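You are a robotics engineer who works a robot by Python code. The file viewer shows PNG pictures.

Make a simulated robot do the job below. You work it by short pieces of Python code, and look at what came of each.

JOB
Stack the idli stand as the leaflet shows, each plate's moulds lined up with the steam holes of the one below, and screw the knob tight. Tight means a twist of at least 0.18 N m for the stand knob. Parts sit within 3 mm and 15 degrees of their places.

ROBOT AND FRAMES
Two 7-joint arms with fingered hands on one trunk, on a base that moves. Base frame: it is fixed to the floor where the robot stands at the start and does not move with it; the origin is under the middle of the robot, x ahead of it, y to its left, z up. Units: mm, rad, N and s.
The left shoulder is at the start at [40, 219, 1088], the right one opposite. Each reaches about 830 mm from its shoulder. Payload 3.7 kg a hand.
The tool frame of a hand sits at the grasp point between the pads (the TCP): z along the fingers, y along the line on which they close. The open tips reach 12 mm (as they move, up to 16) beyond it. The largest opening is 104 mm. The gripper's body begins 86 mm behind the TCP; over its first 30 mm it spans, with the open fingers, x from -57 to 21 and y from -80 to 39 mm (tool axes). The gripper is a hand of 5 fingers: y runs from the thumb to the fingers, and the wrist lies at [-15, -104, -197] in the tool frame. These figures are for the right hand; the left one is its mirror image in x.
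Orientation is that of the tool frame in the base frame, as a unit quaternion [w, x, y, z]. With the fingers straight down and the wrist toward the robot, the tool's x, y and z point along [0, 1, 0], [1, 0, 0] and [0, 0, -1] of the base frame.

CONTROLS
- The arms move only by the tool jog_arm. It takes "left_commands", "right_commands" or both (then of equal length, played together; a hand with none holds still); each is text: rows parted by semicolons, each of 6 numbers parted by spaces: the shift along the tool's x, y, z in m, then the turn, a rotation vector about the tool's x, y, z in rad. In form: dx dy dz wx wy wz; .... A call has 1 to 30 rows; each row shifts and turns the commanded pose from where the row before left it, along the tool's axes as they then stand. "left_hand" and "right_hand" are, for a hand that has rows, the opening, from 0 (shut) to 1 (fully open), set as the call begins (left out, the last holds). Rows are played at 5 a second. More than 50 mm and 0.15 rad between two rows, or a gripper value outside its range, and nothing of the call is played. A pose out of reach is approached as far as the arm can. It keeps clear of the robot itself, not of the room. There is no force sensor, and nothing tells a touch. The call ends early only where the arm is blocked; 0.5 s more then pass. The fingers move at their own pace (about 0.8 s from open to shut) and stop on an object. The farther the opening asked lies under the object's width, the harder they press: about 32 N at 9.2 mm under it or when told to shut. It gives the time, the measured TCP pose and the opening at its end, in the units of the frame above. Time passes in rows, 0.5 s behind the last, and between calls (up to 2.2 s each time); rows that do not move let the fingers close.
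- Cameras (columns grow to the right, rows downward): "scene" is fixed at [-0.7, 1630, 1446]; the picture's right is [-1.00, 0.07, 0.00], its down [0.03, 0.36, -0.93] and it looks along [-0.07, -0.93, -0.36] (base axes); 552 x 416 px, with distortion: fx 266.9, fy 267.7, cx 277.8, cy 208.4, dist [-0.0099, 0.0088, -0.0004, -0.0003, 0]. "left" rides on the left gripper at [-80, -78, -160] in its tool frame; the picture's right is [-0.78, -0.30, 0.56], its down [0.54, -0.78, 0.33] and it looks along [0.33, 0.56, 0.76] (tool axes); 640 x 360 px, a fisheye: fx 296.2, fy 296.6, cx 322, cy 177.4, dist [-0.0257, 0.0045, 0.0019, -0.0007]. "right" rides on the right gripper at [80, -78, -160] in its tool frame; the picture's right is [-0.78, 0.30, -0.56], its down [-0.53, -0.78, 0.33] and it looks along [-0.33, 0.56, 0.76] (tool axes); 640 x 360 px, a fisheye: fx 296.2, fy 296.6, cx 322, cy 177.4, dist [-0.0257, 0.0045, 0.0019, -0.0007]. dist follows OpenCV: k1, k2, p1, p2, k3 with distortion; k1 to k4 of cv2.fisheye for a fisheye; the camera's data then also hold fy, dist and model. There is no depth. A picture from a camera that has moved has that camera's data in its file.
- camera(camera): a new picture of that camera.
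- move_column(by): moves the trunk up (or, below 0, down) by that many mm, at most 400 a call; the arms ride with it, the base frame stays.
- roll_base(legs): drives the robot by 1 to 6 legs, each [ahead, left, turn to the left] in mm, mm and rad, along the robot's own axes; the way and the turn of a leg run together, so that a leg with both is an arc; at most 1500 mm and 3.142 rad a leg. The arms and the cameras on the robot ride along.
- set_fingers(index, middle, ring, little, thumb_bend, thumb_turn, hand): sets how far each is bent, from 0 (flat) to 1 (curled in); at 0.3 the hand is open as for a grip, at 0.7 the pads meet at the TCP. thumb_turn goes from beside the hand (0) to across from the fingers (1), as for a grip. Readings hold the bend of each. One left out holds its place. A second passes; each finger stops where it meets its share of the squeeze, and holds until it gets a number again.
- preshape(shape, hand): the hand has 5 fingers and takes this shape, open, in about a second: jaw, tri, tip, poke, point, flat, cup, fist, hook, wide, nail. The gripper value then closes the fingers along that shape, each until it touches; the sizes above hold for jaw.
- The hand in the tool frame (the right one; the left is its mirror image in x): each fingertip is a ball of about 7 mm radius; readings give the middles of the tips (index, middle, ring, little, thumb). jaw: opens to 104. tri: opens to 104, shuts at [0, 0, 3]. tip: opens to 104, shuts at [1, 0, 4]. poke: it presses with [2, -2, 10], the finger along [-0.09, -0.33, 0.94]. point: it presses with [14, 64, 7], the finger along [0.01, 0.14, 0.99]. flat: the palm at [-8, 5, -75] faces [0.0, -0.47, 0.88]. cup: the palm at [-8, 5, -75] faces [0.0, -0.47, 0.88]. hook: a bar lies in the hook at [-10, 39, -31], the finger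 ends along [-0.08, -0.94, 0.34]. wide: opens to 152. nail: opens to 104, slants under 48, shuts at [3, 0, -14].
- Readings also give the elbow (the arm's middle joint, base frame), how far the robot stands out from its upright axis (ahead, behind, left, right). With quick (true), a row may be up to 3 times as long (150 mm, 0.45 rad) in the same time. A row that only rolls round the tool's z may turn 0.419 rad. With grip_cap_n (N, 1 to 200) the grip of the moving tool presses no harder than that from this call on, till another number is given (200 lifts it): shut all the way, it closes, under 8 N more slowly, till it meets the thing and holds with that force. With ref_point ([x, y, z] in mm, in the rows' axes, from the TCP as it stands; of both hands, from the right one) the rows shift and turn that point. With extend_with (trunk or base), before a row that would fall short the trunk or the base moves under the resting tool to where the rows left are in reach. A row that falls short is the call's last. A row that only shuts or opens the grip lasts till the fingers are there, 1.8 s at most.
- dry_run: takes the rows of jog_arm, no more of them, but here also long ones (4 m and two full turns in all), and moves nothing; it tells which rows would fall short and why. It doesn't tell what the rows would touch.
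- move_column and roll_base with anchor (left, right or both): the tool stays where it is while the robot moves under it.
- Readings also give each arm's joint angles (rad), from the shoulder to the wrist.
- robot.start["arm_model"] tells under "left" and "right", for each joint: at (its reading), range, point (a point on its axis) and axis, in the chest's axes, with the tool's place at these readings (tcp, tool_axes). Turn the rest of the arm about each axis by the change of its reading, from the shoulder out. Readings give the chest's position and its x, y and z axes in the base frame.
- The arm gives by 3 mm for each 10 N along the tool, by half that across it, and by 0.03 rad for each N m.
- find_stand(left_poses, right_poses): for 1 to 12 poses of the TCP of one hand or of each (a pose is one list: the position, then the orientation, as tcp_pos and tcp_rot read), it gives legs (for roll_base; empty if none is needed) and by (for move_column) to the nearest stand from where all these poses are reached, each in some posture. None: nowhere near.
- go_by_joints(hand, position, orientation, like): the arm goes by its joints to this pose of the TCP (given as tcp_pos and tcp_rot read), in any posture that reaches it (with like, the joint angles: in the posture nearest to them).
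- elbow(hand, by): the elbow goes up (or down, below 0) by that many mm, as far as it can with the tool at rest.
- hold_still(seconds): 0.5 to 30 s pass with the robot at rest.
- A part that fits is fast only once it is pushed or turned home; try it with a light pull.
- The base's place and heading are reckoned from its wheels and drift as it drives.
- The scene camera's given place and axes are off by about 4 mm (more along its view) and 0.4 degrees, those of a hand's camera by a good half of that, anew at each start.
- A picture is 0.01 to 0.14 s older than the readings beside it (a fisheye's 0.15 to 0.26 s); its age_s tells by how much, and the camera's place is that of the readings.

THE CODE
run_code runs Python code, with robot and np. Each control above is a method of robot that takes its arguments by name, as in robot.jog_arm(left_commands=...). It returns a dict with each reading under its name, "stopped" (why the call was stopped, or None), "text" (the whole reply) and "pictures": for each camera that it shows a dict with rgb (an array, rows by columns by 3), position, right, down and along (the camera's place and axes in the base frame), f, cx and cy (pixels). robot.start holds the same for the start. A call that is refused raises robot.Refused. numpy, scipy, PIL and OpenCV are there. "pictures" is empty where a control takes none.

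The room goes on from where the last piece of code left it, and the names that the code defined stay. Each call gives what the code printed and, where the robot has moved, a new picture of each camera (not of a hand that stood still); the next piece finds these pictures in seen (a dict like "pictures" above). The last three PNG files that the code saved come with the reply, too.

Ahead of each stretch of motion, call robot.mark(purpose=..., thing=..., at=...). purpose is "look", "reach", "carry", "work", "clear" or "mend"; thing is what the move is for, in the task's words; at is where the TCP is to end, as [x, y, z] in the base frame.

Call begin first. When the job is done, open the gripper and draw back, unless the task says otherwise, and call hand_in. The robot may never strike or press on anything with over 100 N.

Request:
begin()

```text
The code runs in /workdir/runs/start0.
clock: 0.0
left_tcp_pos: [565.9, 161.6, 1103.6]
left_tcp_rot: [0.0, 0.707, 0.708, -0.001]
left_grip_width: 103.7
left_shape: jaw
left_bend: [0.3, 0.3, 0.3, 0.3, 0.3, 0.97]
left_fingertips: [[-6.0, 57.9, 3.3], [10.3, 59.5, 4.1], [28.0, 59.1, -0.6], [43.2, 56.9, -18.9], [0.8, -58.4, 1.9]]
left_joint angles: [1.59, 0.48, -0.841, 1.51, 0.967, -1.881, 0.726]
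left_elbow: [327.5, 349.1, 1108.1]
right_tcp_pos: [522.6, -285.9, 1053.7]
right_tcp_rot: [-0.001, 0.707, 0.707, -0.001]
right_grip_width: 103.3
right_shape: jaw
right_bend: [0.3, 0.3, 0.3, 0.3, 0.3, 0.97]
right_fingertips: [[6.2, 58.1, 3.5], [-11.3, 59.4, 4.0], [-28.4, 59.1, 0.3], [-43.4, 57.0, -18.7], [0.4, -59.3, 2.2]]
right_joint angles: [1.391, 0.874, -0.737, 1.766, -2.037, 1.784, -2.517]
right_elbow: [252.4, -453.6, 1066.7]
trunk travel left (down, up): [-325.0, 146.0]
robot x, y, heading: [0.9, -2.0, 0.003]
stands out: [641.0, 386.0, 431.0, 534.0]
chest position: [2.4, -0.1, 1086.3]
chest axes: [[1.0, 0.0, -0.0024], [0.0, 1.0, 0.0006], [0.0024, -0.0006, 1.0]]
at 0 s; pictures: scene, right, left
```

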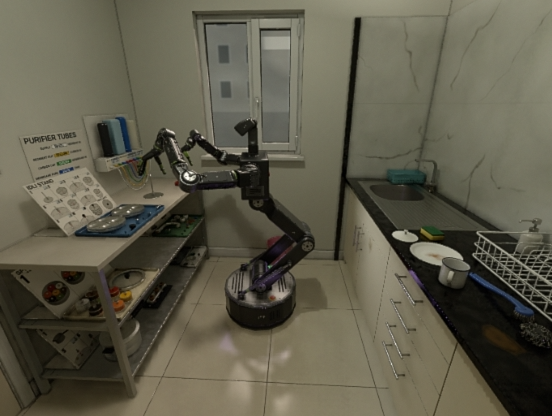

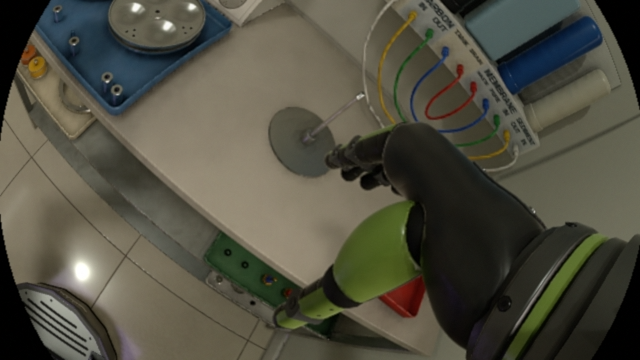

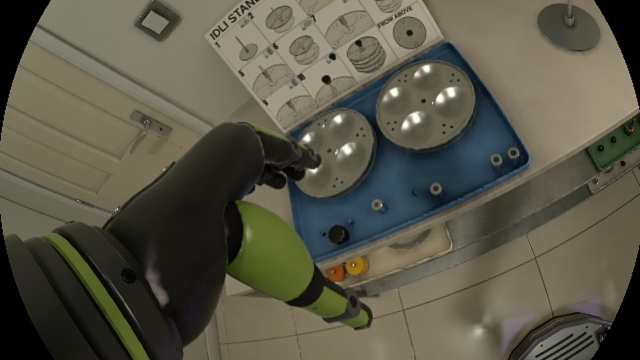

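```python
from PIL import Image
import cv2, os, json
print(robot.start.keys())
P=robot.start['pictures']
for k,v in P.items():
    print(k,{a:(b if a!='rgb' else b.shape) for a,b in v.items()})
print(robot.start['arm_model'])
def save(img,name,box=None,s=3):
    if box is not None:
        x0,y0,x1,y1=box; img=img[y0:y1,x0:x1]
    Image.fromarray(img).resize((img.shape[1]*s,img.shape[0]*s),Image.LANCZOS).save(name)
save(P['left']['rgb'],'a.png',(190,0,460,150),5)
save(P['left']['rgb'],'b.png',(270,30,550,280),4)
save(P['scene']['rgb'],'c.png',(0,110,220,280),6)
print(os.getcwd(), os.listdir('.'))
```

```text
dict_keys(['stopped', 'text', 'clock', 'left_tcp_pos', 'left_tcp_rot', 'left_grip_width', 'left_shape', 'left_bend', 'left_fingertips', 'left_joint angles', 'left_elbow', 'right_tcp_pos', 'right_tcp_rot', 'right_grip_width', 'right_shape', 'right_bend', 'right_fingertips', 'right_joint angles', 'right_elbow', 'trunk travel left (down, up)', 'robot x, y, heading', 'stands out', 'chest position', 'chest axes', 'pictures', 'arm_model'])
scene {'position': array([-7.000e-01,  1.630e+03,  1.446e+03]), 'right': array([-0.9972,  0.0749,  0.    ]), 'down': array([ 0.0271,  0.3611, -0.9322]), 'along': array([-0.0698, -0.9295, -0.3621]), 'f': 266.9, 'cx': 277.8, 'cy': 208.4, 'fy': 267.7, 'dist': array([-0.0099,  0.0088, -0.0004, -0.0003,  0.    ]), 'model': 'radial', 'age_s': 0.026, 'rgb': (416, 552, 3)}
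right {'position': array([ 444.5, -204.6, 1215.6]), 'right': array([ 0.2966, -0.7767,  0.5556]), 'down': array([-0.7764, -0.5349, -0.3333]), 'along': array([ 0.556 , -0.3326, -0.7617]), 'f': 296.2, 'cx': 322.0, 'cy': 177.4, 'fy': 296.6, 'dist': array([-0.0257,  0.0045,  0.0019, -0.0007]), 'model': 'fisheye', 'age_s': 0.247, 'rgb': (360, 640, 3)}
left {'position': array([ 487.9,   80.3, 1261.5]), 'right': array([-0.2956, -0.7776, -0.555 ]), 'down': array([-0.7781,  0.533 , -0.3322]), 'along': array([ 0.5542,  0.3337, -0.7626]), 'f': 296.2, 'cx': 322.0, 'cy': 177.4, 'fy': 296.6, 'dist': array([-0.0257,  0.0045,  0.0019, -0.0007]), 'model': 'fisheye', 'age_s': 0.171, 'rgb': (360, 640, 3)}
{'left': {'at': [1.58947, 0.47944, -0.8409, 1.50954, 0.96709, -1.88129, 0.72676], 'range': [[-1.15192, 2.96706], [-0.40143, 2.56563], [-2.56563, 2.56563], [0.03491, 2.51327], [-2.86234, 2.86234], [-2.00713, 2.00713], [-3.00197, 3.00197]], 'point': [[37.4, 151.3, 0.6], [37.4, 219.8, 0.5], [121.9, 263.7, 2.3], [325.4, 353.0, 19.9], [378.6, 303.8, 82.6], [455.0, 178.2, 216.8], [488.2, 178.1, 173.0]], 'axis': [[0.0, -1.0, 0.0006], [-0.0211, 0.0006, 0.9998], [-0.887, -0.4613, -0.0184], [0.3233, -0.5921, -0.7382], [-0.3834, 0.6312, -0.6742], [-0.5287, -0.7486, -0.4002], [-0.604, 0.0005, 0.797]], 'slides': [False, False, False, False, False, False, False], 'tcp': [560.0, 163.0, 19.9], 'tool_axes': [[-0.0012, 1.0, -0.0015], [1.0, 0.0012, 0.0027], [0.0027, -0.0015, -1.0]]}, 'right': {'at': [1.3905, 0.87406, -0.73618, 1.76627, -2.03715, 1.78408, -2.51694], 'range': [[-1.15192, 2.96706], [-0.40143, 2.56563], [-2.56563, 2.56563], [0.03491, 2.51327], [-2.86234, 2.86234], [-2.00713, 2.00713], [-3.00197, 3.00197]], 'point': [[37.4, -149.9, 0.8], [37.4, -218.4, 0.8], [97.6, -291.4, -9.9], [250.6, -453.1,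 -22.3], [312.6, -412.9, 38.6], [412.8, -299.0, 167.6], [446.0, -299.0, 123.8]], 'axis': [[0.0, -1.0, 0.0006], [-0.177, -0.0006, -0.9842], [0.6316, -0.767, -0.1131], [-0.4404, -0.4751, 0.7618], [0.5032, 0.5721, 0.6477], [-0.4661, 0.8108, -0.354], [0.6046, -0.0002, -0.7965]], 'slides': [False, False, False, False, False, False, False], 'tcp': [517.9, -284.0, -29.3], 'tool_axes': [[-0.0004, 1.0, -0.0005], [1.0, 0.0004, 0.0035], [0.0035, -0.0005, -1.0]]}}
/workdir/runs/start0 ['now.json', '.link', '.new', 'a.png', '.mark', 'c.png', '.shown', 'printed.txt', 'pics', 'b.png']
at 0 s; pictures: a.png, b.png, c.png
```

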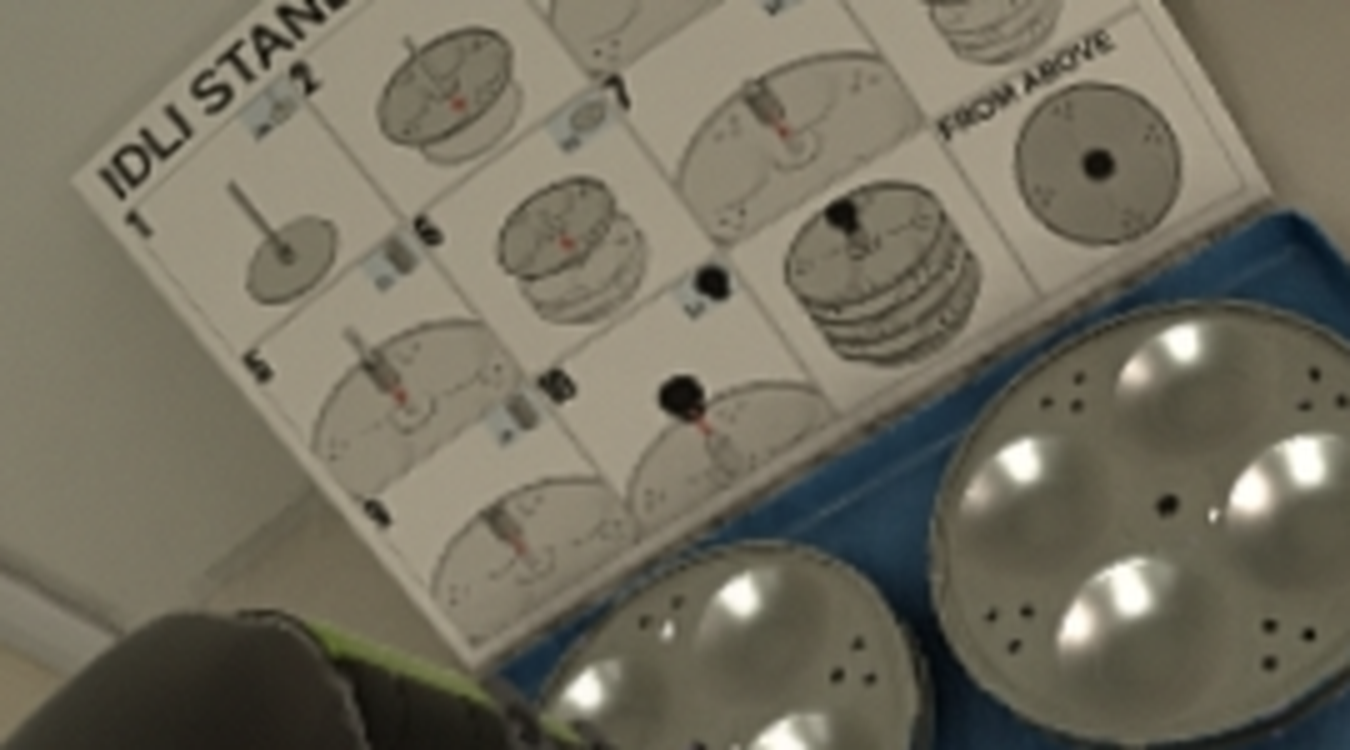

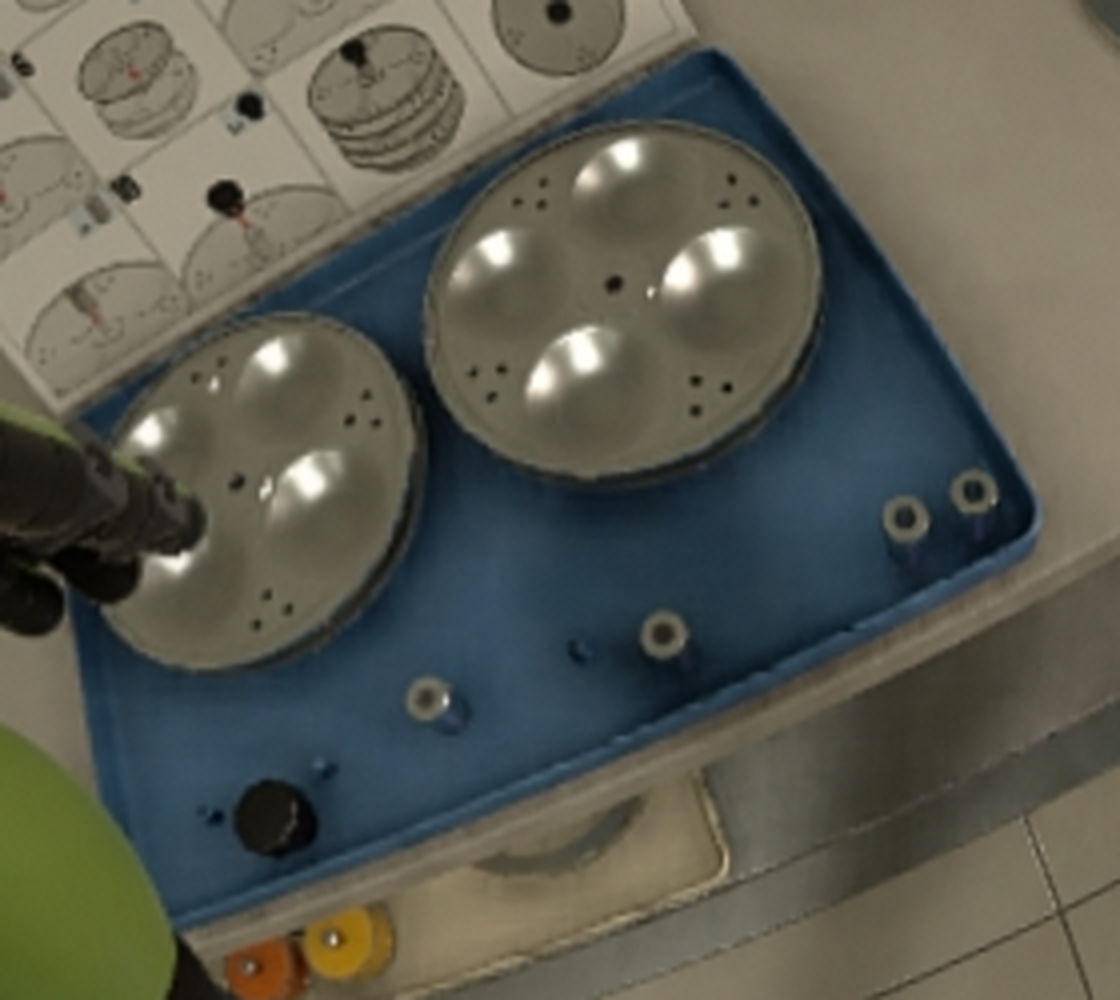

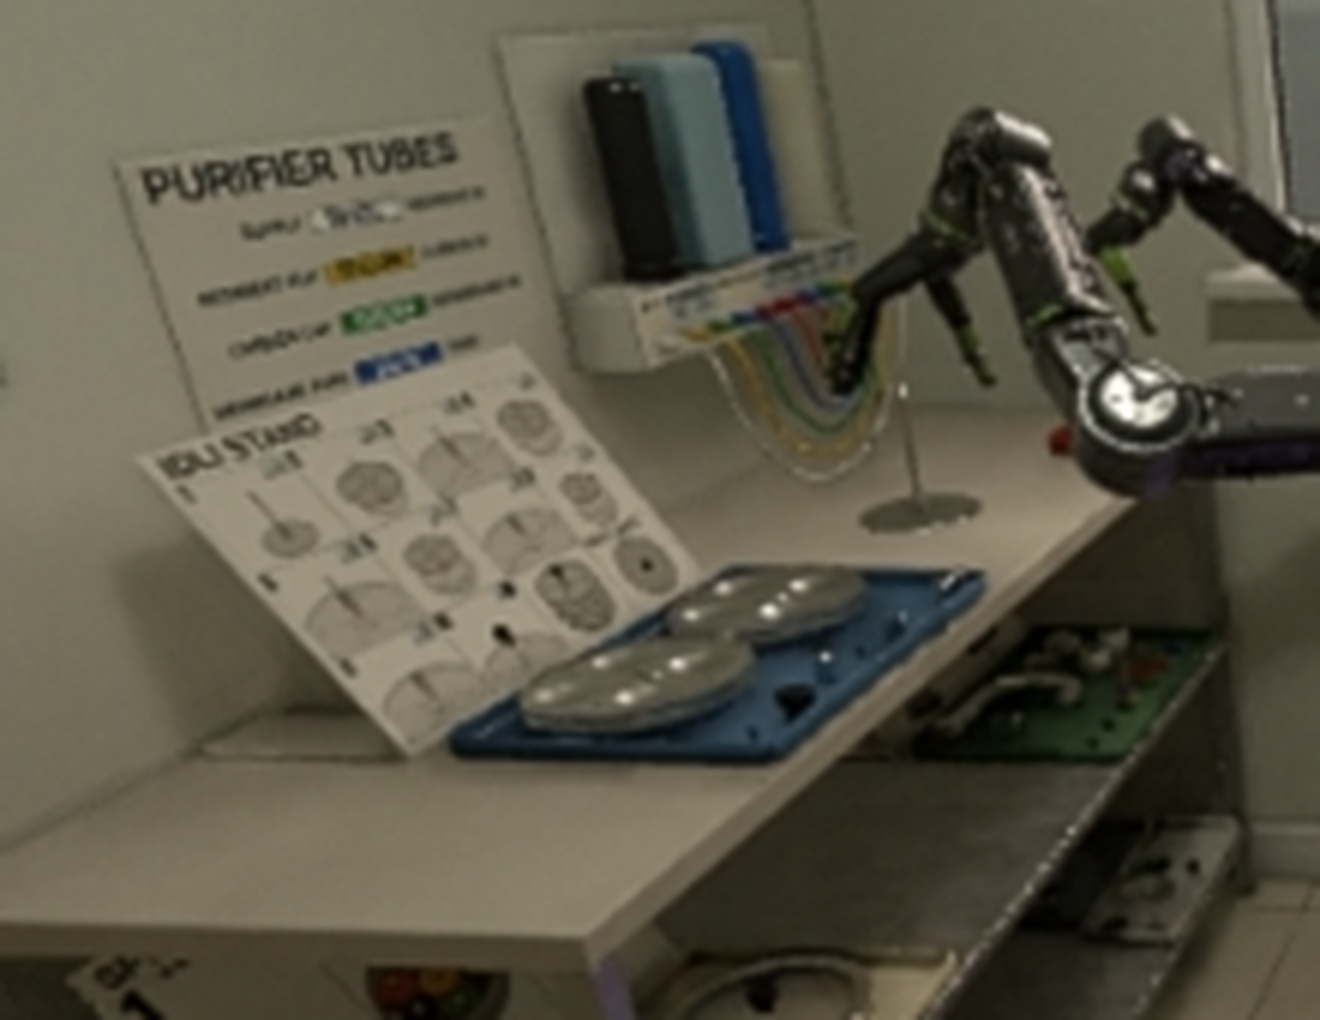

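```python
from scipy.spatial.transform import Rotation as Rot
from scipy.optimize import least_squares
np.set_printoptions(precision=2,suppress=True,linewidth=150)
def Rc(c): return np.array([c['right'],c['down'],c['along']])
def proj(c,X):
    X=np.atleast_2d(np.asarray(X,float)); q=(X-c['position'])@Rc(c).T
    d=c['dist']
    if c['model']=='fisheye':
        r=np.hypot(q[:,0],q[:,1]); th=np.arctan2(r,q[:,2])
        td=th*(1+d[0]*th**2+d[1]*th**4+d[2]*th**6+d[3]*th**8)
        s=td/np.maximum(r,1e-9); x=q[:,0]*s; y=q[:,1]*s
    else:
        a=q[:,0]/q[:,2]; b=q[:,1]/q[:,2]; r2=a*a+b*b
        k=1+d[0]*r2+d[1]*r2**2+d[4]*r2**3
        x=a*k+2*d[2]*a*b+d[3]*(r2+2*a*a); y=b*k+d[2]*(r2+2*b*b)+2*d[3]*a*b
    return np.stack([x*c['f']+c['cx'],y*c['fy']+c['cy']],1)
def ray(c,uv):
    uv=np.atleast_2d(np.asarray(uv,float)); d=c['dist']
    x=(uv[:,0]-c['cx'])/c['f']; y=(uv[:,1]-c['cy'])/c['fy']
    if c['model']=='fisheye':
        td=np.hypot(x,y); th=td.copy()
        for i in range(20): th=td/(1+d[0]*th**2+d[1]*th**4+d[2]*th**6+d[3]*th**8)
        s=np.sin(th)/np.maximum(td,1e-9); q=np.stack([x*s,y*s,np.cos(th)],1)
    else:
        K=np.array([[c['f'],0,c['cx']],[0,c['fy'],c['cy']],[0,0,1]])
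        u=cv2.undistortPoints(uv.reshape(-1,1,2),K,np.array(d)).reshape(-1,2)
        q=np.c_[u,np.ones(len(u))]; q/=np.linalg.norm(q,axis=1)[:,None]
    return q@Rc(c)
def onz(c,uv,z):
    r=ray(c,uv); t=(z-c['position'][2])/r[:,2]; return c['position']+r*t[:,None]
def tri(obs):
    A=np.zeros((3,3)); b=np.zeros(3)
    for c,uv in obs:
        r=ray(c,uv)[0]; M=np.eye(3)-np.outer(r,r); A+=M; b+=M@c['position']
    X=np.linalg.solve(A,b)
    return X,[ (proj(c,X)[0]-np.array(uv)).round(1).tolist() for c,uv in obs]
def ortho(c,z,x0,x1,y0,y1,s=3):
    # picture: up = +x, left = +y
    xs=np.arange(x1,x0,-1/s); ys=np.arange(y1,y0,-1/s)
    Y,X=np.meshgrid(ys,xs)
    uv=proj(c,np.c_[X.ravel(),Y.ravel(),np.full(X.size,z)]).astype(np.float32)
    return cv2.remap(c['rgb'],uv[:,0].reshape(X.shape),uv[:,1].reshape(X.shape),cv2.INTER_CUBIC)
def crop(c,box,s,name=None,pts=None,gain=1.0,grid=True):
    x0,y0,x1,y1=box; img=c['rgb'][y0:y1,x0:x1]
    im=cv2.resize(img,None,fx=s,fy=s,interpolation=cv2.INTER_CUBIC)
    im=np.clip(im.astype(float)*gain,0,255).astype(np.uint8)
    if grid:
        st=10 if (x1-x0)<200 else 20
        for u in range((x0//st+1)*st,x1,st):
            p=int((u-x0+.5)*s); cv2.line(im,(p,0),(p,8),(255,255,0),1); cv2.putText(im,str(u),(p-12,20),0,0.4,(255,255,0),1)
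        for v in range((y0//st+1)*st,y1,st):
            p=int((v-y0+.5)*s); cv2.line(im,(0,p),(8,p),(255,255,0),1); cv2.putText(im,str(v),(10,p+4),0,0.4,(255,255,0),1)
    if pts is not None:
        for u,v in np.atleast_2d(pts): cv2.circle(im,(int((u-x0+.5)*s),int((v-y0+.5)*s)),2,(255,0,0),-1)
    if name: Image.fromarray(im).save(name)
    return im
r=robot.camera(camera='left'); print(r.keys()); 
print(np.abs(r['pictures']['left']['rgb'].astype(int)-P['left']['rgb']).mean())
crop(P['right'],(250,70,390,190),8,'a.png',gain=1.3)
crop(P['right'],(20,0,240,130),6,'b.png',gain=1.3)
crop(P['left'],(470,0,620,190),6,'c.png',gain=1.3)
```

```text
dict_keys(['stopped', 'text', 'taken', 'pictures'])
4.578220486111111
at 0 s; pictures: a.png, b.png, c.png
```

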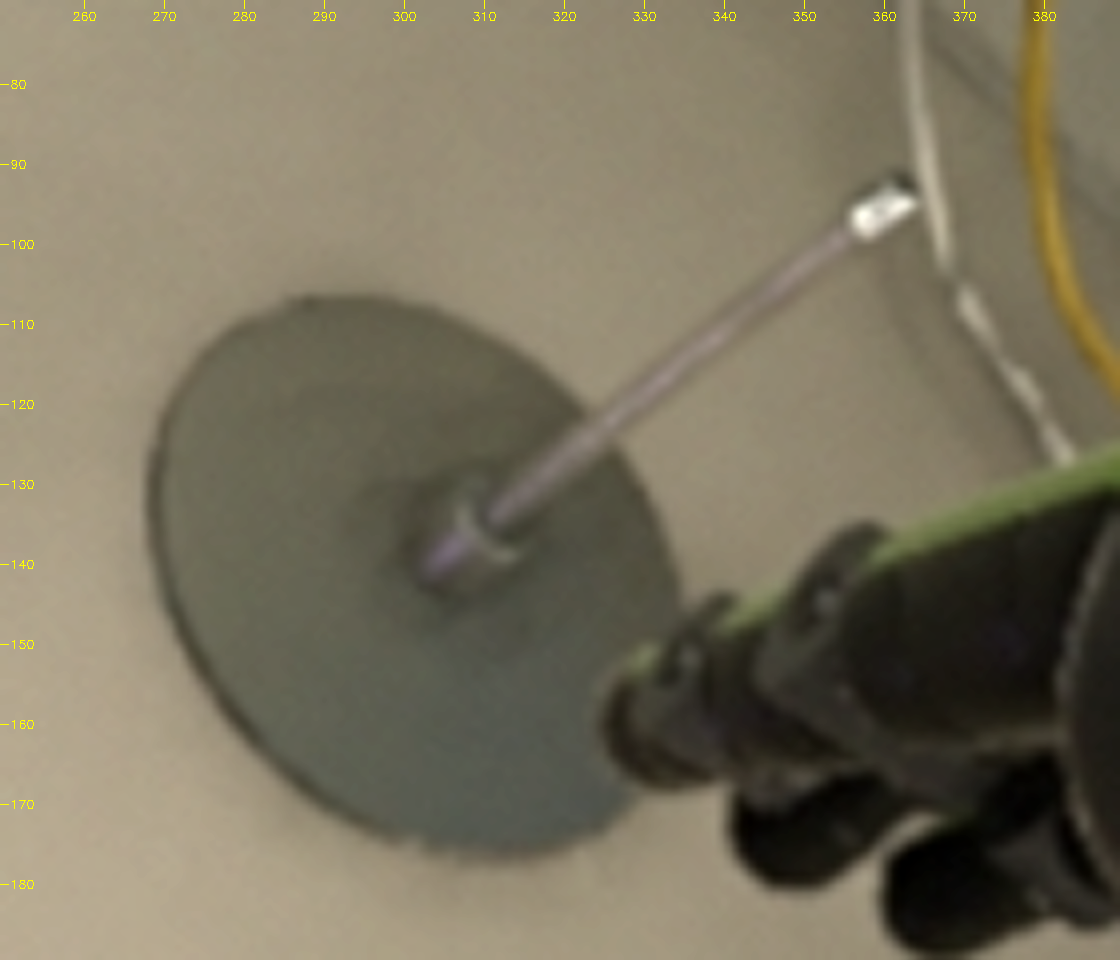

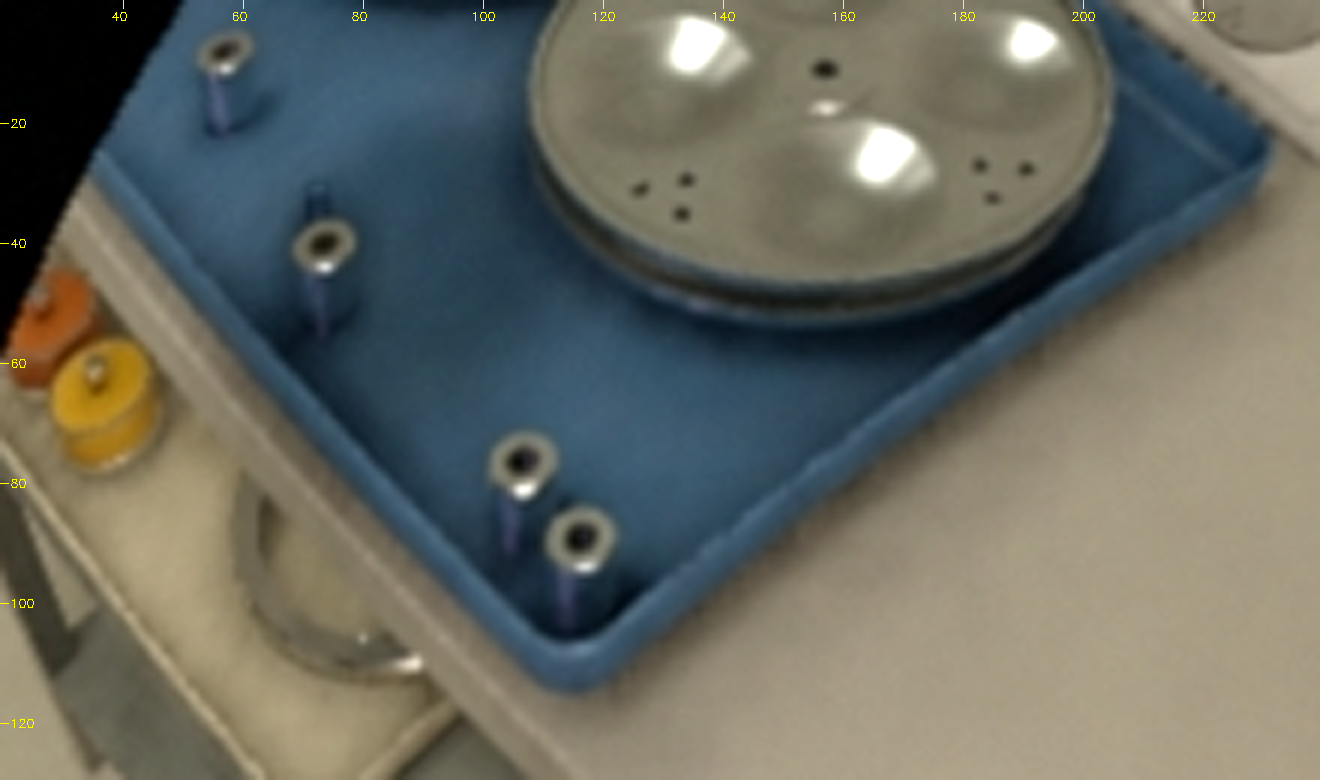

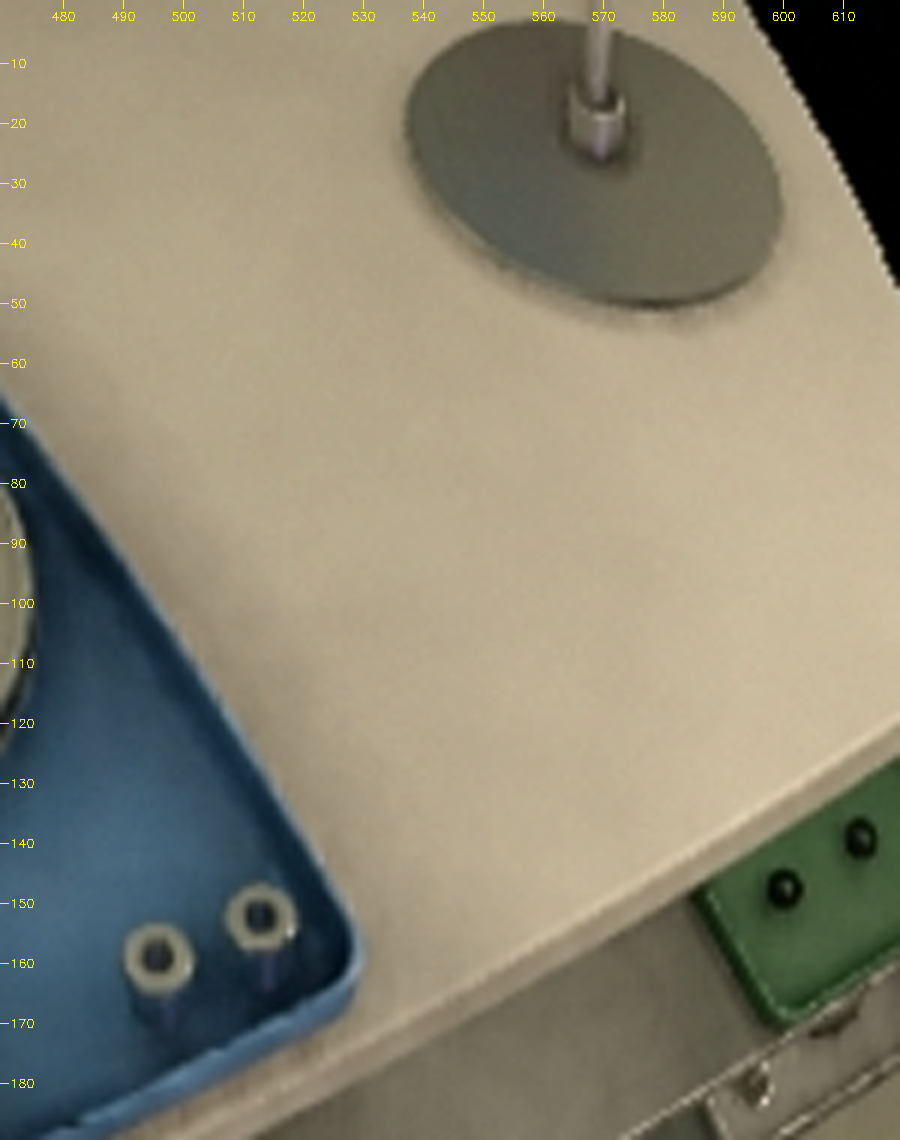

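```python
def snap(cam,n=8):
    L=[robot.camera(camera=cam)['pictures'][cam] for i in range(n)]
    c=dict(L[-1]); c['rgb']=np.mean([l['rgb'] for l in L],0).round().astype(np.uint8); return c
L0=snap('left',16); R0=snap('right',16); S0=snap('scene',16)
print(L0['position'],P['left']['position'],R0['position'],P['right']['position'])
def blob(c,uv,r=3,dark=True):
    g=c['rgb'].astype(float).mean(2); u,v=uv
    for i in range(5):
        x0,y0=int(round(u)),int(round(v)); R=int(np.ceil(r))+1
        ys,xs=np.mgrid[max(0,y0-R):min(g.shape[0],y0+R+1),max(0,x0-R):min(g.shape[1],x0+R+1)]
        p=g[ys,xs]; m=np.hypot(xs-u,ys-v)<=r
        if not dark: p=-p
        lo=p[m].min(); hi=np.percentile(p[m],90); w=np.clip((lo+0.7*(hi-lo))-p,0,None)*m
        u=(w*xs).sum()/w.sum(); v=(w*ys).sum()/w.sum()
    return np.array([u,v])
pairs={'s1':((513,152.3),(116.2,89.2)),'s2':((495.7,159),(106.5,76.3)),'s3':((435.7,188.5),(73.5,40)),'s4':((376.5,204.5),(56.8,8)),'pA':((423.5,100.8),(157,11)),
'h1':((443.7,125),(133.8,29.5)),'h2':((451.5,126.5),(133,35.2)),'h3':((443.7,132.5),(126.2,31)),'h4':((452.5,74.5),(190.5,27.6)),'h5':((458,80),(185,32.5)),'h6':((450.7,81),(182.7,27))}
for k,(a,b) in pairs.items():
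    rr=3.5 if k[0]=='s' else 2.5
    a=blob(L0,a,rr); b=blob(R0,b,rr); print(k,a,b,*tri([(L0,a),(R0,b)]))
print('collar',*tri([(L0,(569,16.5)),(R0,(310.5,135.5))]))
crop(S0,(60,140,180,250),10,'a.png',gain=1.4)
crop(L0,(280,50,490,210),6,'b.png',gain=1.3)
crop(L0,(300,140,540,260),6,'c.png',gain=1.8)
```

```text
[ 487.9   80.3 1261.5] [ 487.9   80.3 1261.5] [ 444.5 -204.6 1215.6] [ 444.5 -204.6 1215.6]
s1 [513.83 152.54] [116.04  89.37] [628.14 -29.73 861.73] [[-0.1, -0.4], [-0.3, 0.2]]
s2 [496.02 159.2 ] [106.26  76.47] [635.49  -1.88 861.4 ] [[-0.0, -0.3], [-0.2, 0.2]]
s3 [435.21 188.16] [73.48 40.22] [650.41  96.11 861.9 ] [[-0.1, -0.4], [-0.3, 0.2]]
s4 [375.98 204.44] [56.96  7.66] [678.11 185.95 864.81] [[-0.1, -0.6], [-0.4, 0.3]]
pA [423.03 100.48] [157.07  11.13] [791.79  34.81 862.27] [[-0.1, -0.5], [-0.4, 0.3]]
h1 [443.51 124.68] [133.93  29.55] [731.29  32.3  861.34] [[-0.1, -0.5], [-0.4, 0.3]]
h2 [451.37 126.52] [133.2   35.26] [721.02  23.85 861.08] [[-0.2, -0.6], [-0.5, 0.4]]
h3 [443.43 132.19] [126.27  31.15] [720.19  39.57 861.36] [[-0.1, -0.4], [-0.3, 0.2]]
h4 [452.49  74.41] [190.59  27.66] [803.36 -36.22 860.78] [[-0.2, -0.6], [-0.5, 0.4]]
h5 [457.94  79.75] [184.93  32.54] [787.48 -36.64 860.33] [[-0.1, -0.4], [-0.3, 0.2]]
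h6 [450.63  80.72] [182.86  27.18] [794.51 -25.64 860.67] [[-0.2, -0.5], [-0.5, 0.3]]
collar [ 768.09 -316.25  852.8 ] [[0.1, 0.3], [0.3, -0.2]]
at 0 s; pictures: a.png, b.png, c.png
```

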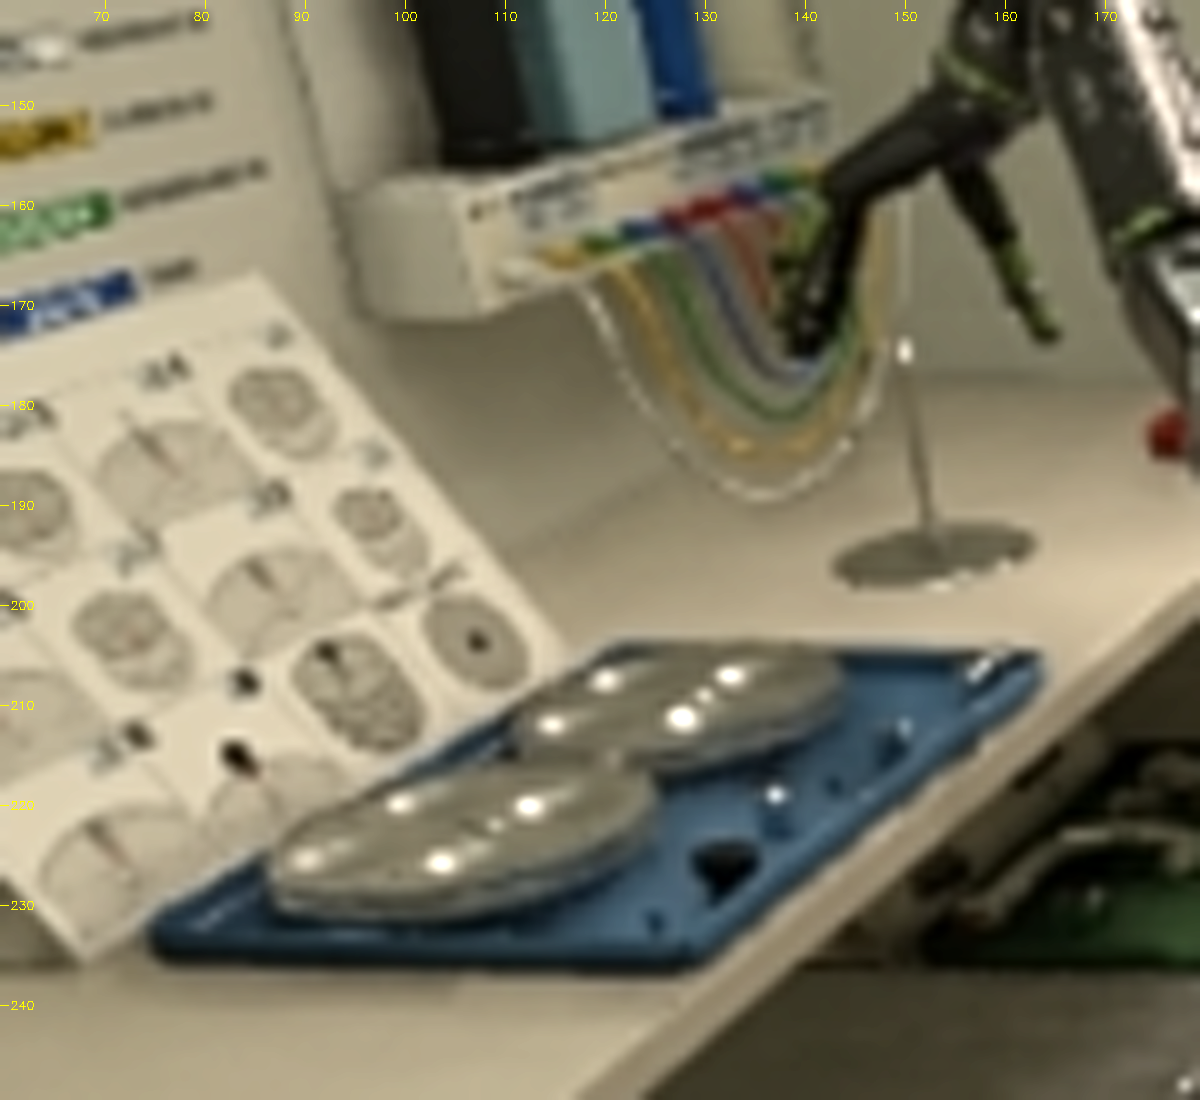

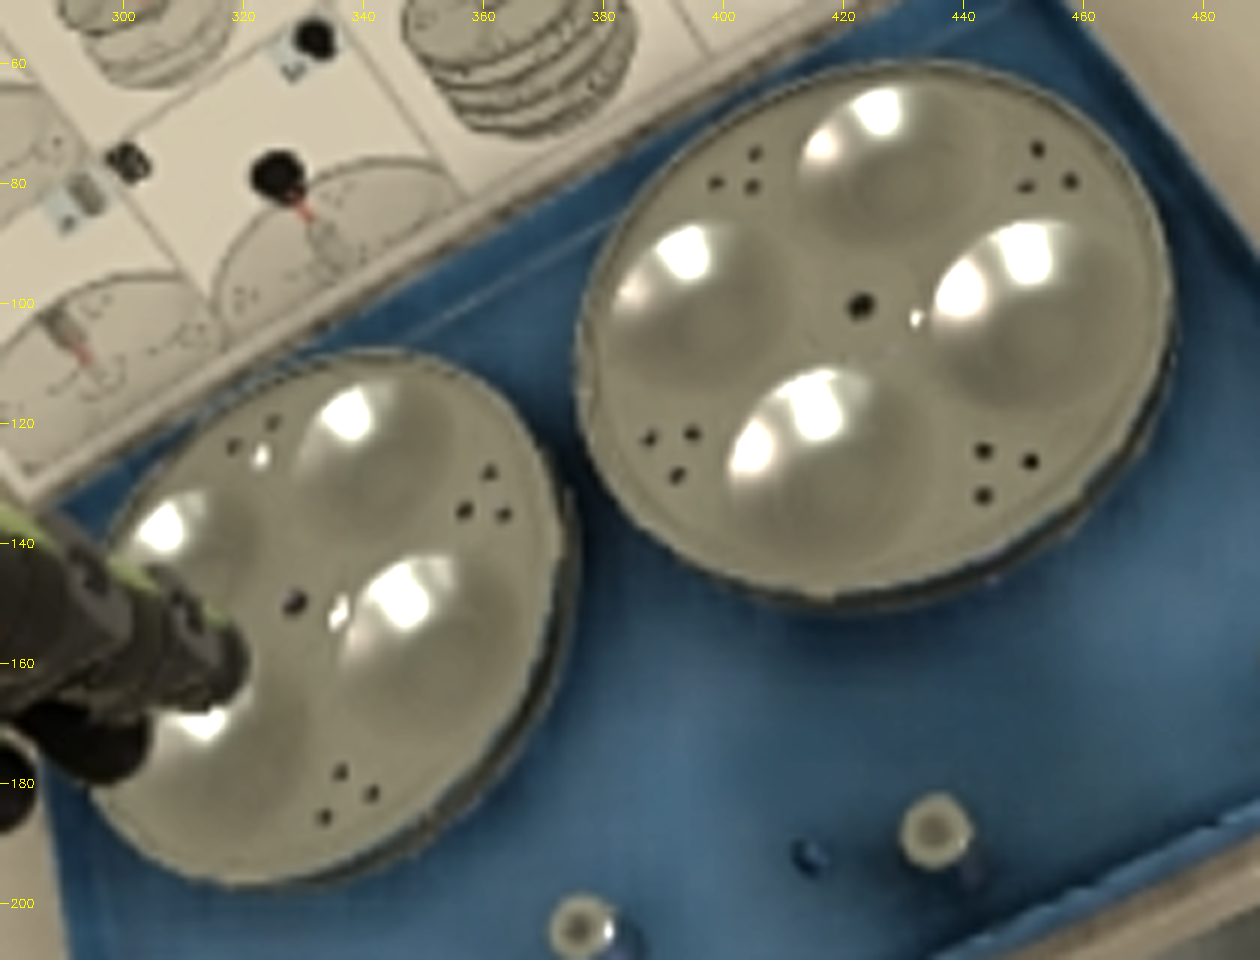

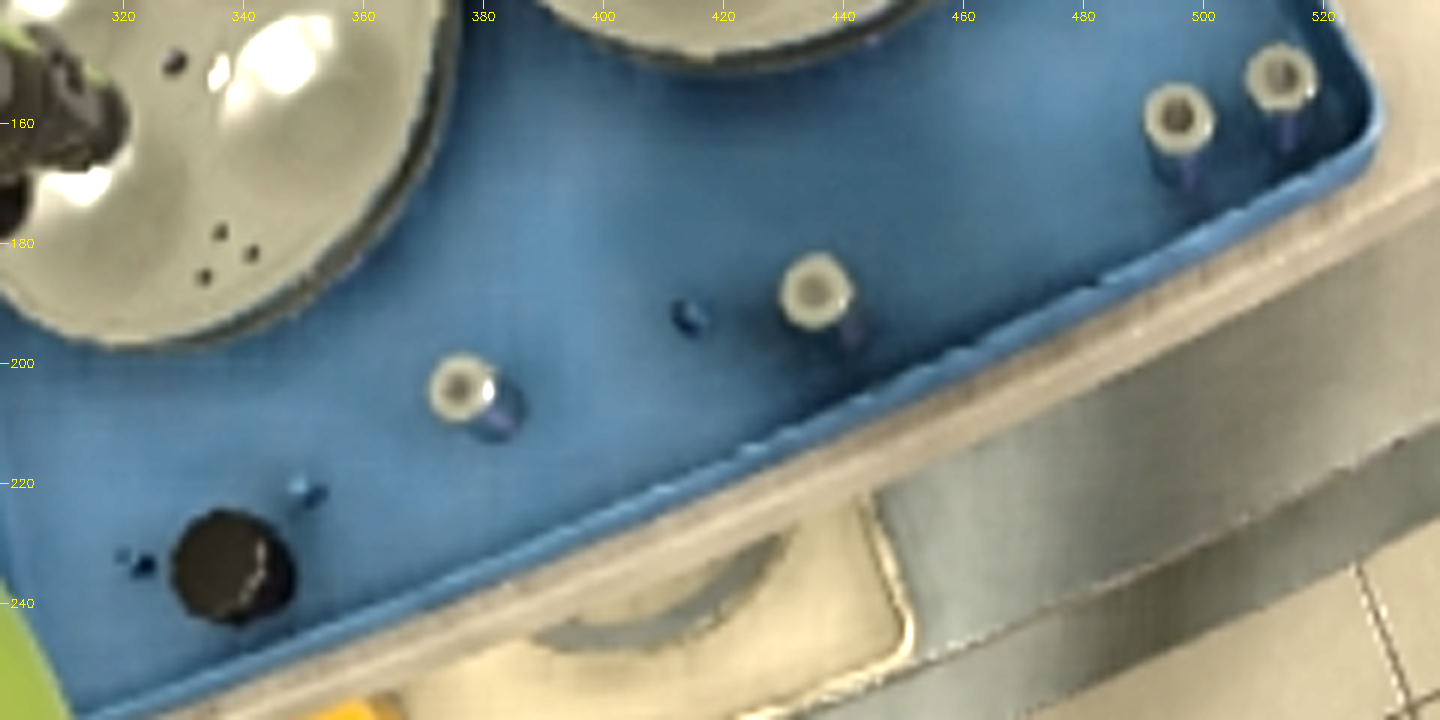

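```python
def orthog(c,z,x0,x1,y0,y1,s=3,gain=1.3,st=20):
    im=ortho(c,z,x0,x1,y0,y1,s); im=np.clip(im*gain,0,255).astype(np.uint8).copy()
    for x in range((int(x0)//st+1)*st,int(x1),st):
        p=int((x1-x)*s); cv2.line(im,(0,p),(8,p),(255,255,0),1); cv2.putText(im,str(x),(10,p+4),0,0.4,(255,255,0),1)
    for y in range((int(y0)//st+1)*st,int(y1),st):
        p=int((y1-y)*s); cv2.line(im,(p,0),(p,8),(255,255,0),1); cv2.putText(im,str(y),(p-12,20),0,0.4,(255,255,0),1)
    return im
Image.fromarray(orthog(L0,861.5,580,940,-90,400,3)).save('a.png')
# stand
ims=[orthog(R0,836,690,850,-400,-240,4),orthog(L0,836,690,850,-400,-240,4)]
Image.fromarray(np.hstack(ims)).save('b.png')
print('tip',*tri([(R0,(362,93.5)),(S0,(150,173))]))
for z in (960,970,980,990,1000): print(z,proj(R0,[768,-316.2,z]),proj(S0,[768,-316.2,z]))
# leaflet
cs=[tri([(L0,(204.5,36)),(S0,(22.5,186.5))]),tri([(L0,(285,133)),(S0,(68,236))]),tri([(L0,(444.5,39.5)),(S0,(117,204))])]
for c in cs: print(c)
A,B,C=[c[0] for c in cs]
u=np.linspace(-.02,1.02,1400); v=np.linspace(-.02,1.02,1100)
U,V=np.meshgrid(u,v); X=A+U[...,None]*(C-B)+V[...,None]*(B-A)
uv=proj(L0,X.reshape(-1,3)).astype(np.float32)
im=cv2.remap(L0['rgb'],uv[:,0].reshape(U.shape),uv[:,1].reshape(U.shape),cv2.INTER_CUBIC)
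Image.fromarray(np.clip(im*1.4,0,255).astype(np.uint8)).save('c.png')
```

```text
tip [ 775.36 -317.77  984.55] [[1.4, -1.8], [0.3, 0.3]]
960 [[350.46 102.83]] [[151.89 176.69]]
970 [[354.85  99.31]] [[151.65 175.34]]
980 [[359.37  95.7 ]] [[151.42 173.99]]
990 [[364.01  92.01]] [[151.18 172.62]]
1000 [[368.79  88.22]] [[150.94 171.26]]
(array([1131.47,  307.67, 1078.19]), [[-0.2, -0.2], [0.1, 0.1]])
(array([983.71, 325.33, 815.49]), [[-0.5, -0.5], [0.3, 0.2]])
(array([922.3 , -87.51, 832.5 ]), [[-3.5, -3.5], [1.5, 0.8]])
at 0 s; pictures: a.png, b.png, c.png
```

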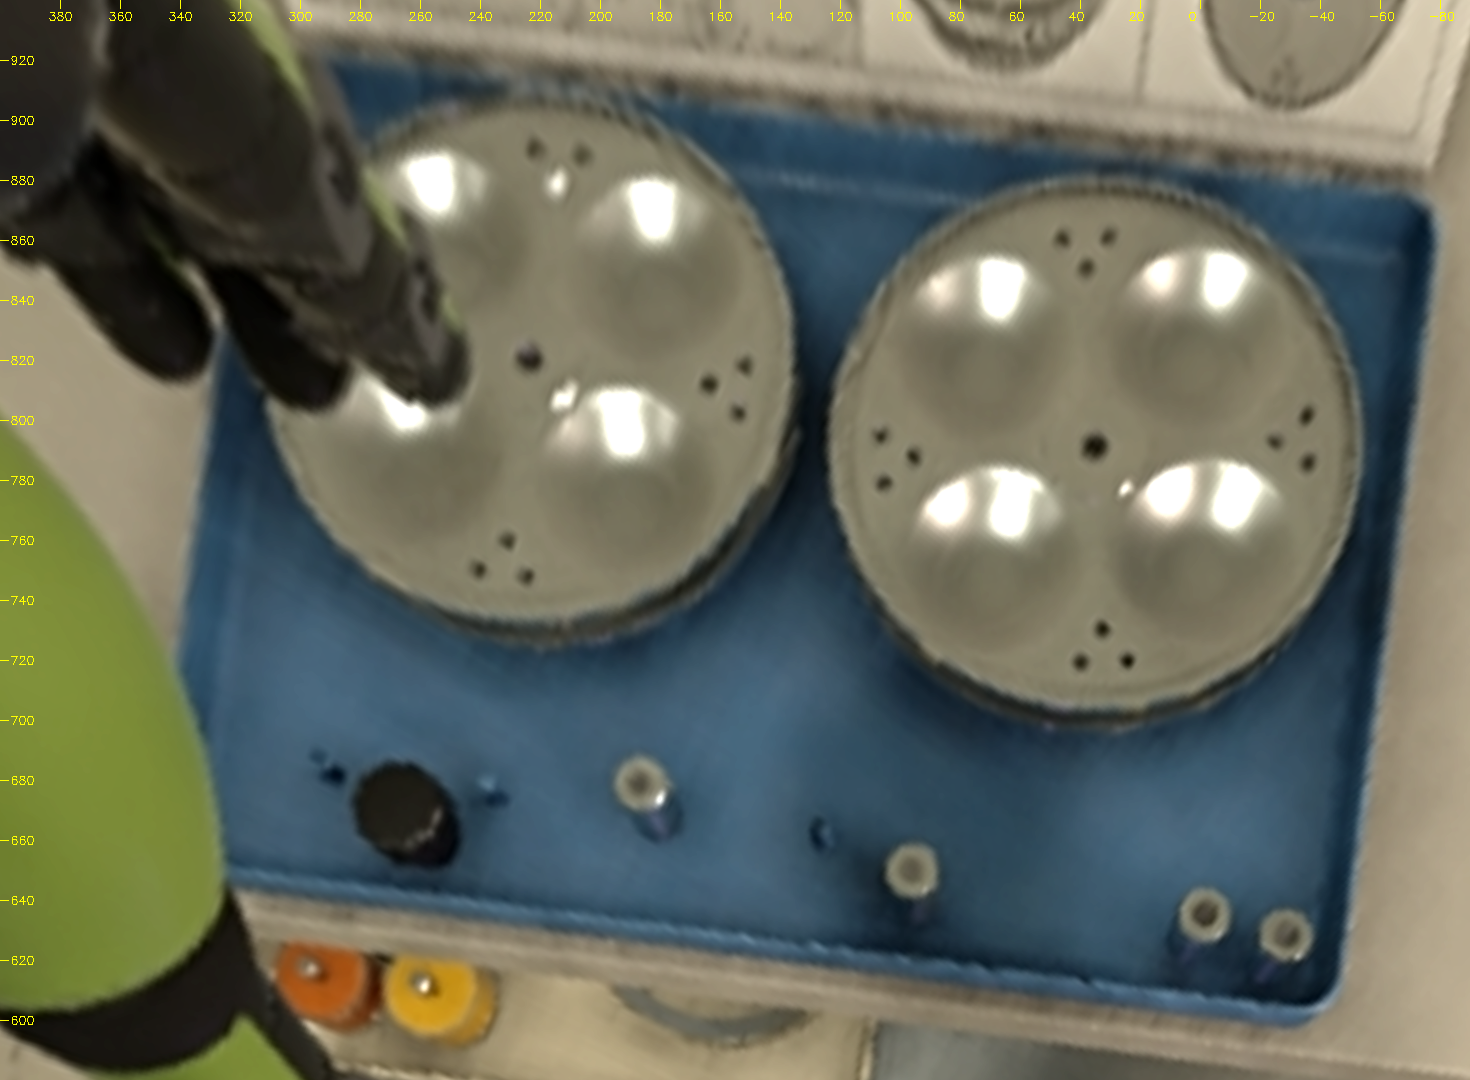

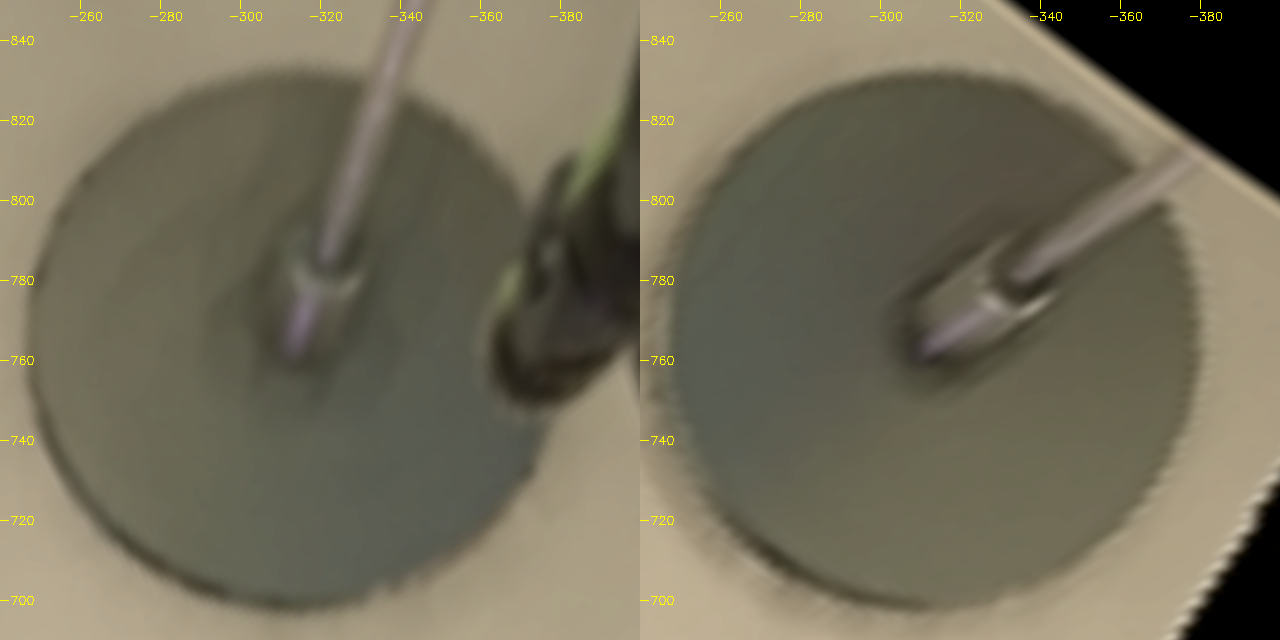

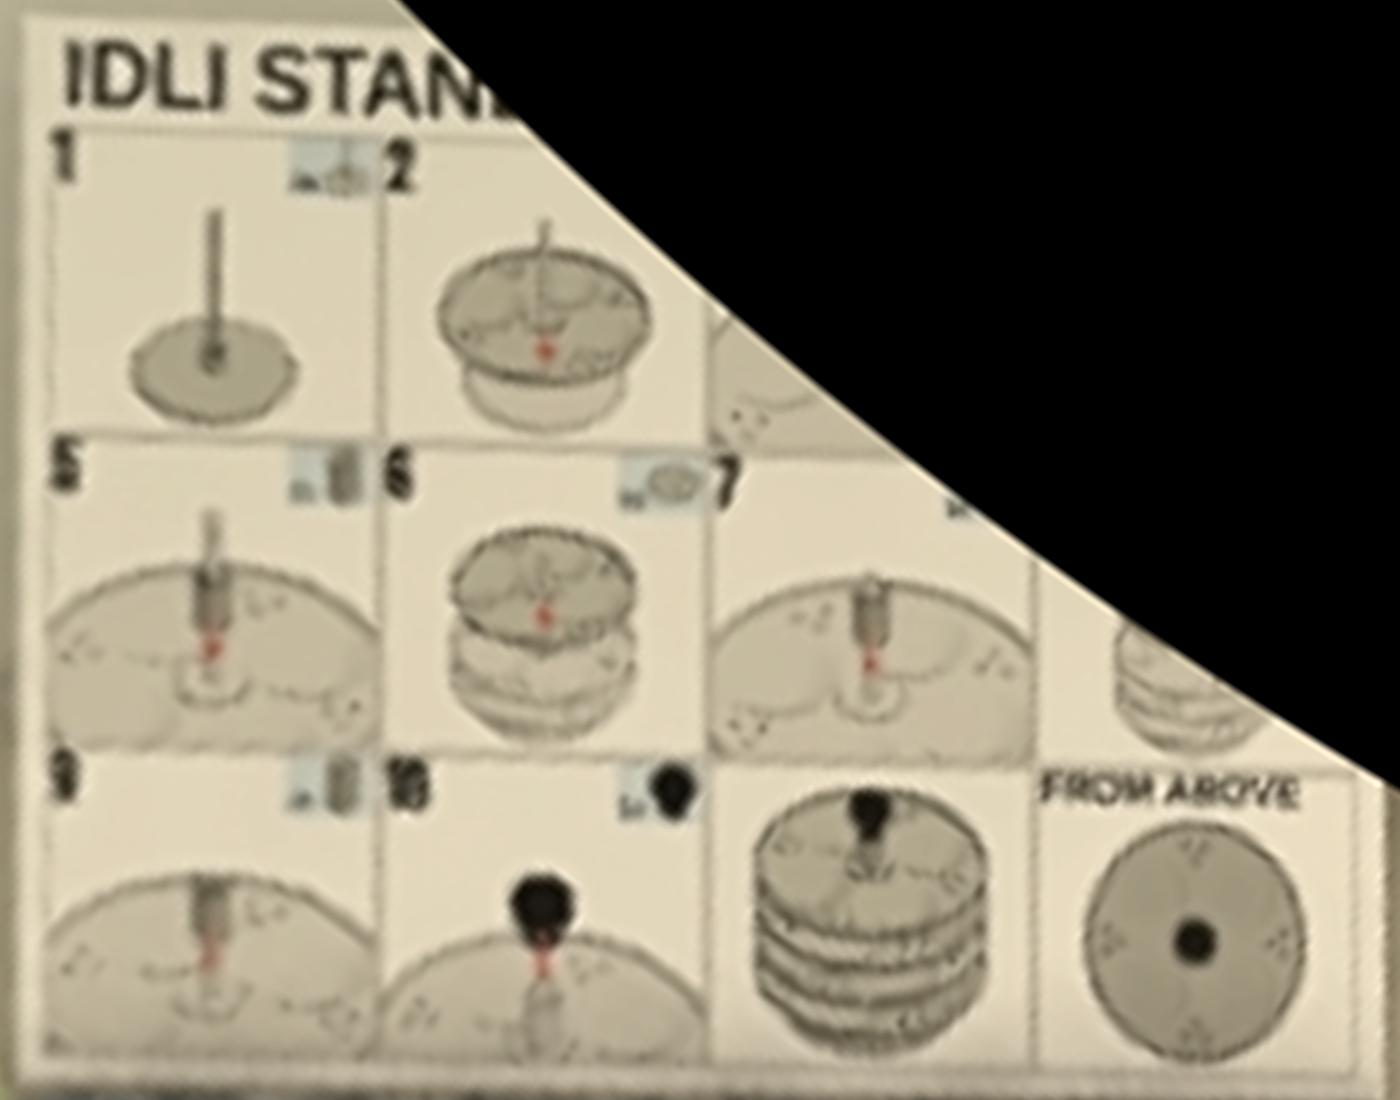

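```python
L0=snap('left',40); R0=snap('right',40)
crop(R0,(100,0,210,65),12,'a.png',gain=1.7)
crop(L0,(370,50,485,160),10,'b.png',gain=1.5)
# unwrap radial profile around plate A at z=861
def polar(c,cen,z,r0,r1,a0,a1,s=12,na=900):
    rs=np.arange(r0,r1,1/s); an=np.radians(np.linspace(a0,a1,na))
    A,Rr=np.meshgrid(an,rs)
    X=np.c_[(cen[0]+Rr*np.cos(A)).ravel(),(cen[1]+Rr*np.sin(A)).ravel(),np.full(A.size,z)]
    uv=proj(c,X).astype(np.float32)
    im=cv2.remap(c['rgb'],uv[:,0].reshape(A.shape),uv[:,1].reshape(A.shape),cv2.INTER_CUBIC)
    im=np.clip(im*1.6,0,255).astype(np.uint8).copy()
    for r in range(int(r0),int(r1),5):
        p=int((r-r0)*s); cv2.line(im,(0,p),(8,p),(255,255,0),1); cv2.putText(im,str(r),(10,p+4),0,0.4,(255,255,0),1)
    for a in range(int(a0),int(a1),30):
        p=int((a-a0)/(a1-a0)*na); cv2.line(im,(p,0),(p,8),(255,255,0),1); cv2.putText(im,str(a),(p-12,20),0,0.4,(255,255,0),1)
    return im
Image.fromarray(np.vstack([polar(L0,(791.3,35),861,70,115,0,360,na=1300),polar(R0,(791.3,35),861,70,115,0,360,na=1300)])).save('c.png')
```

```text
at 0 s; pictures: a.png, b.png, c.png
```

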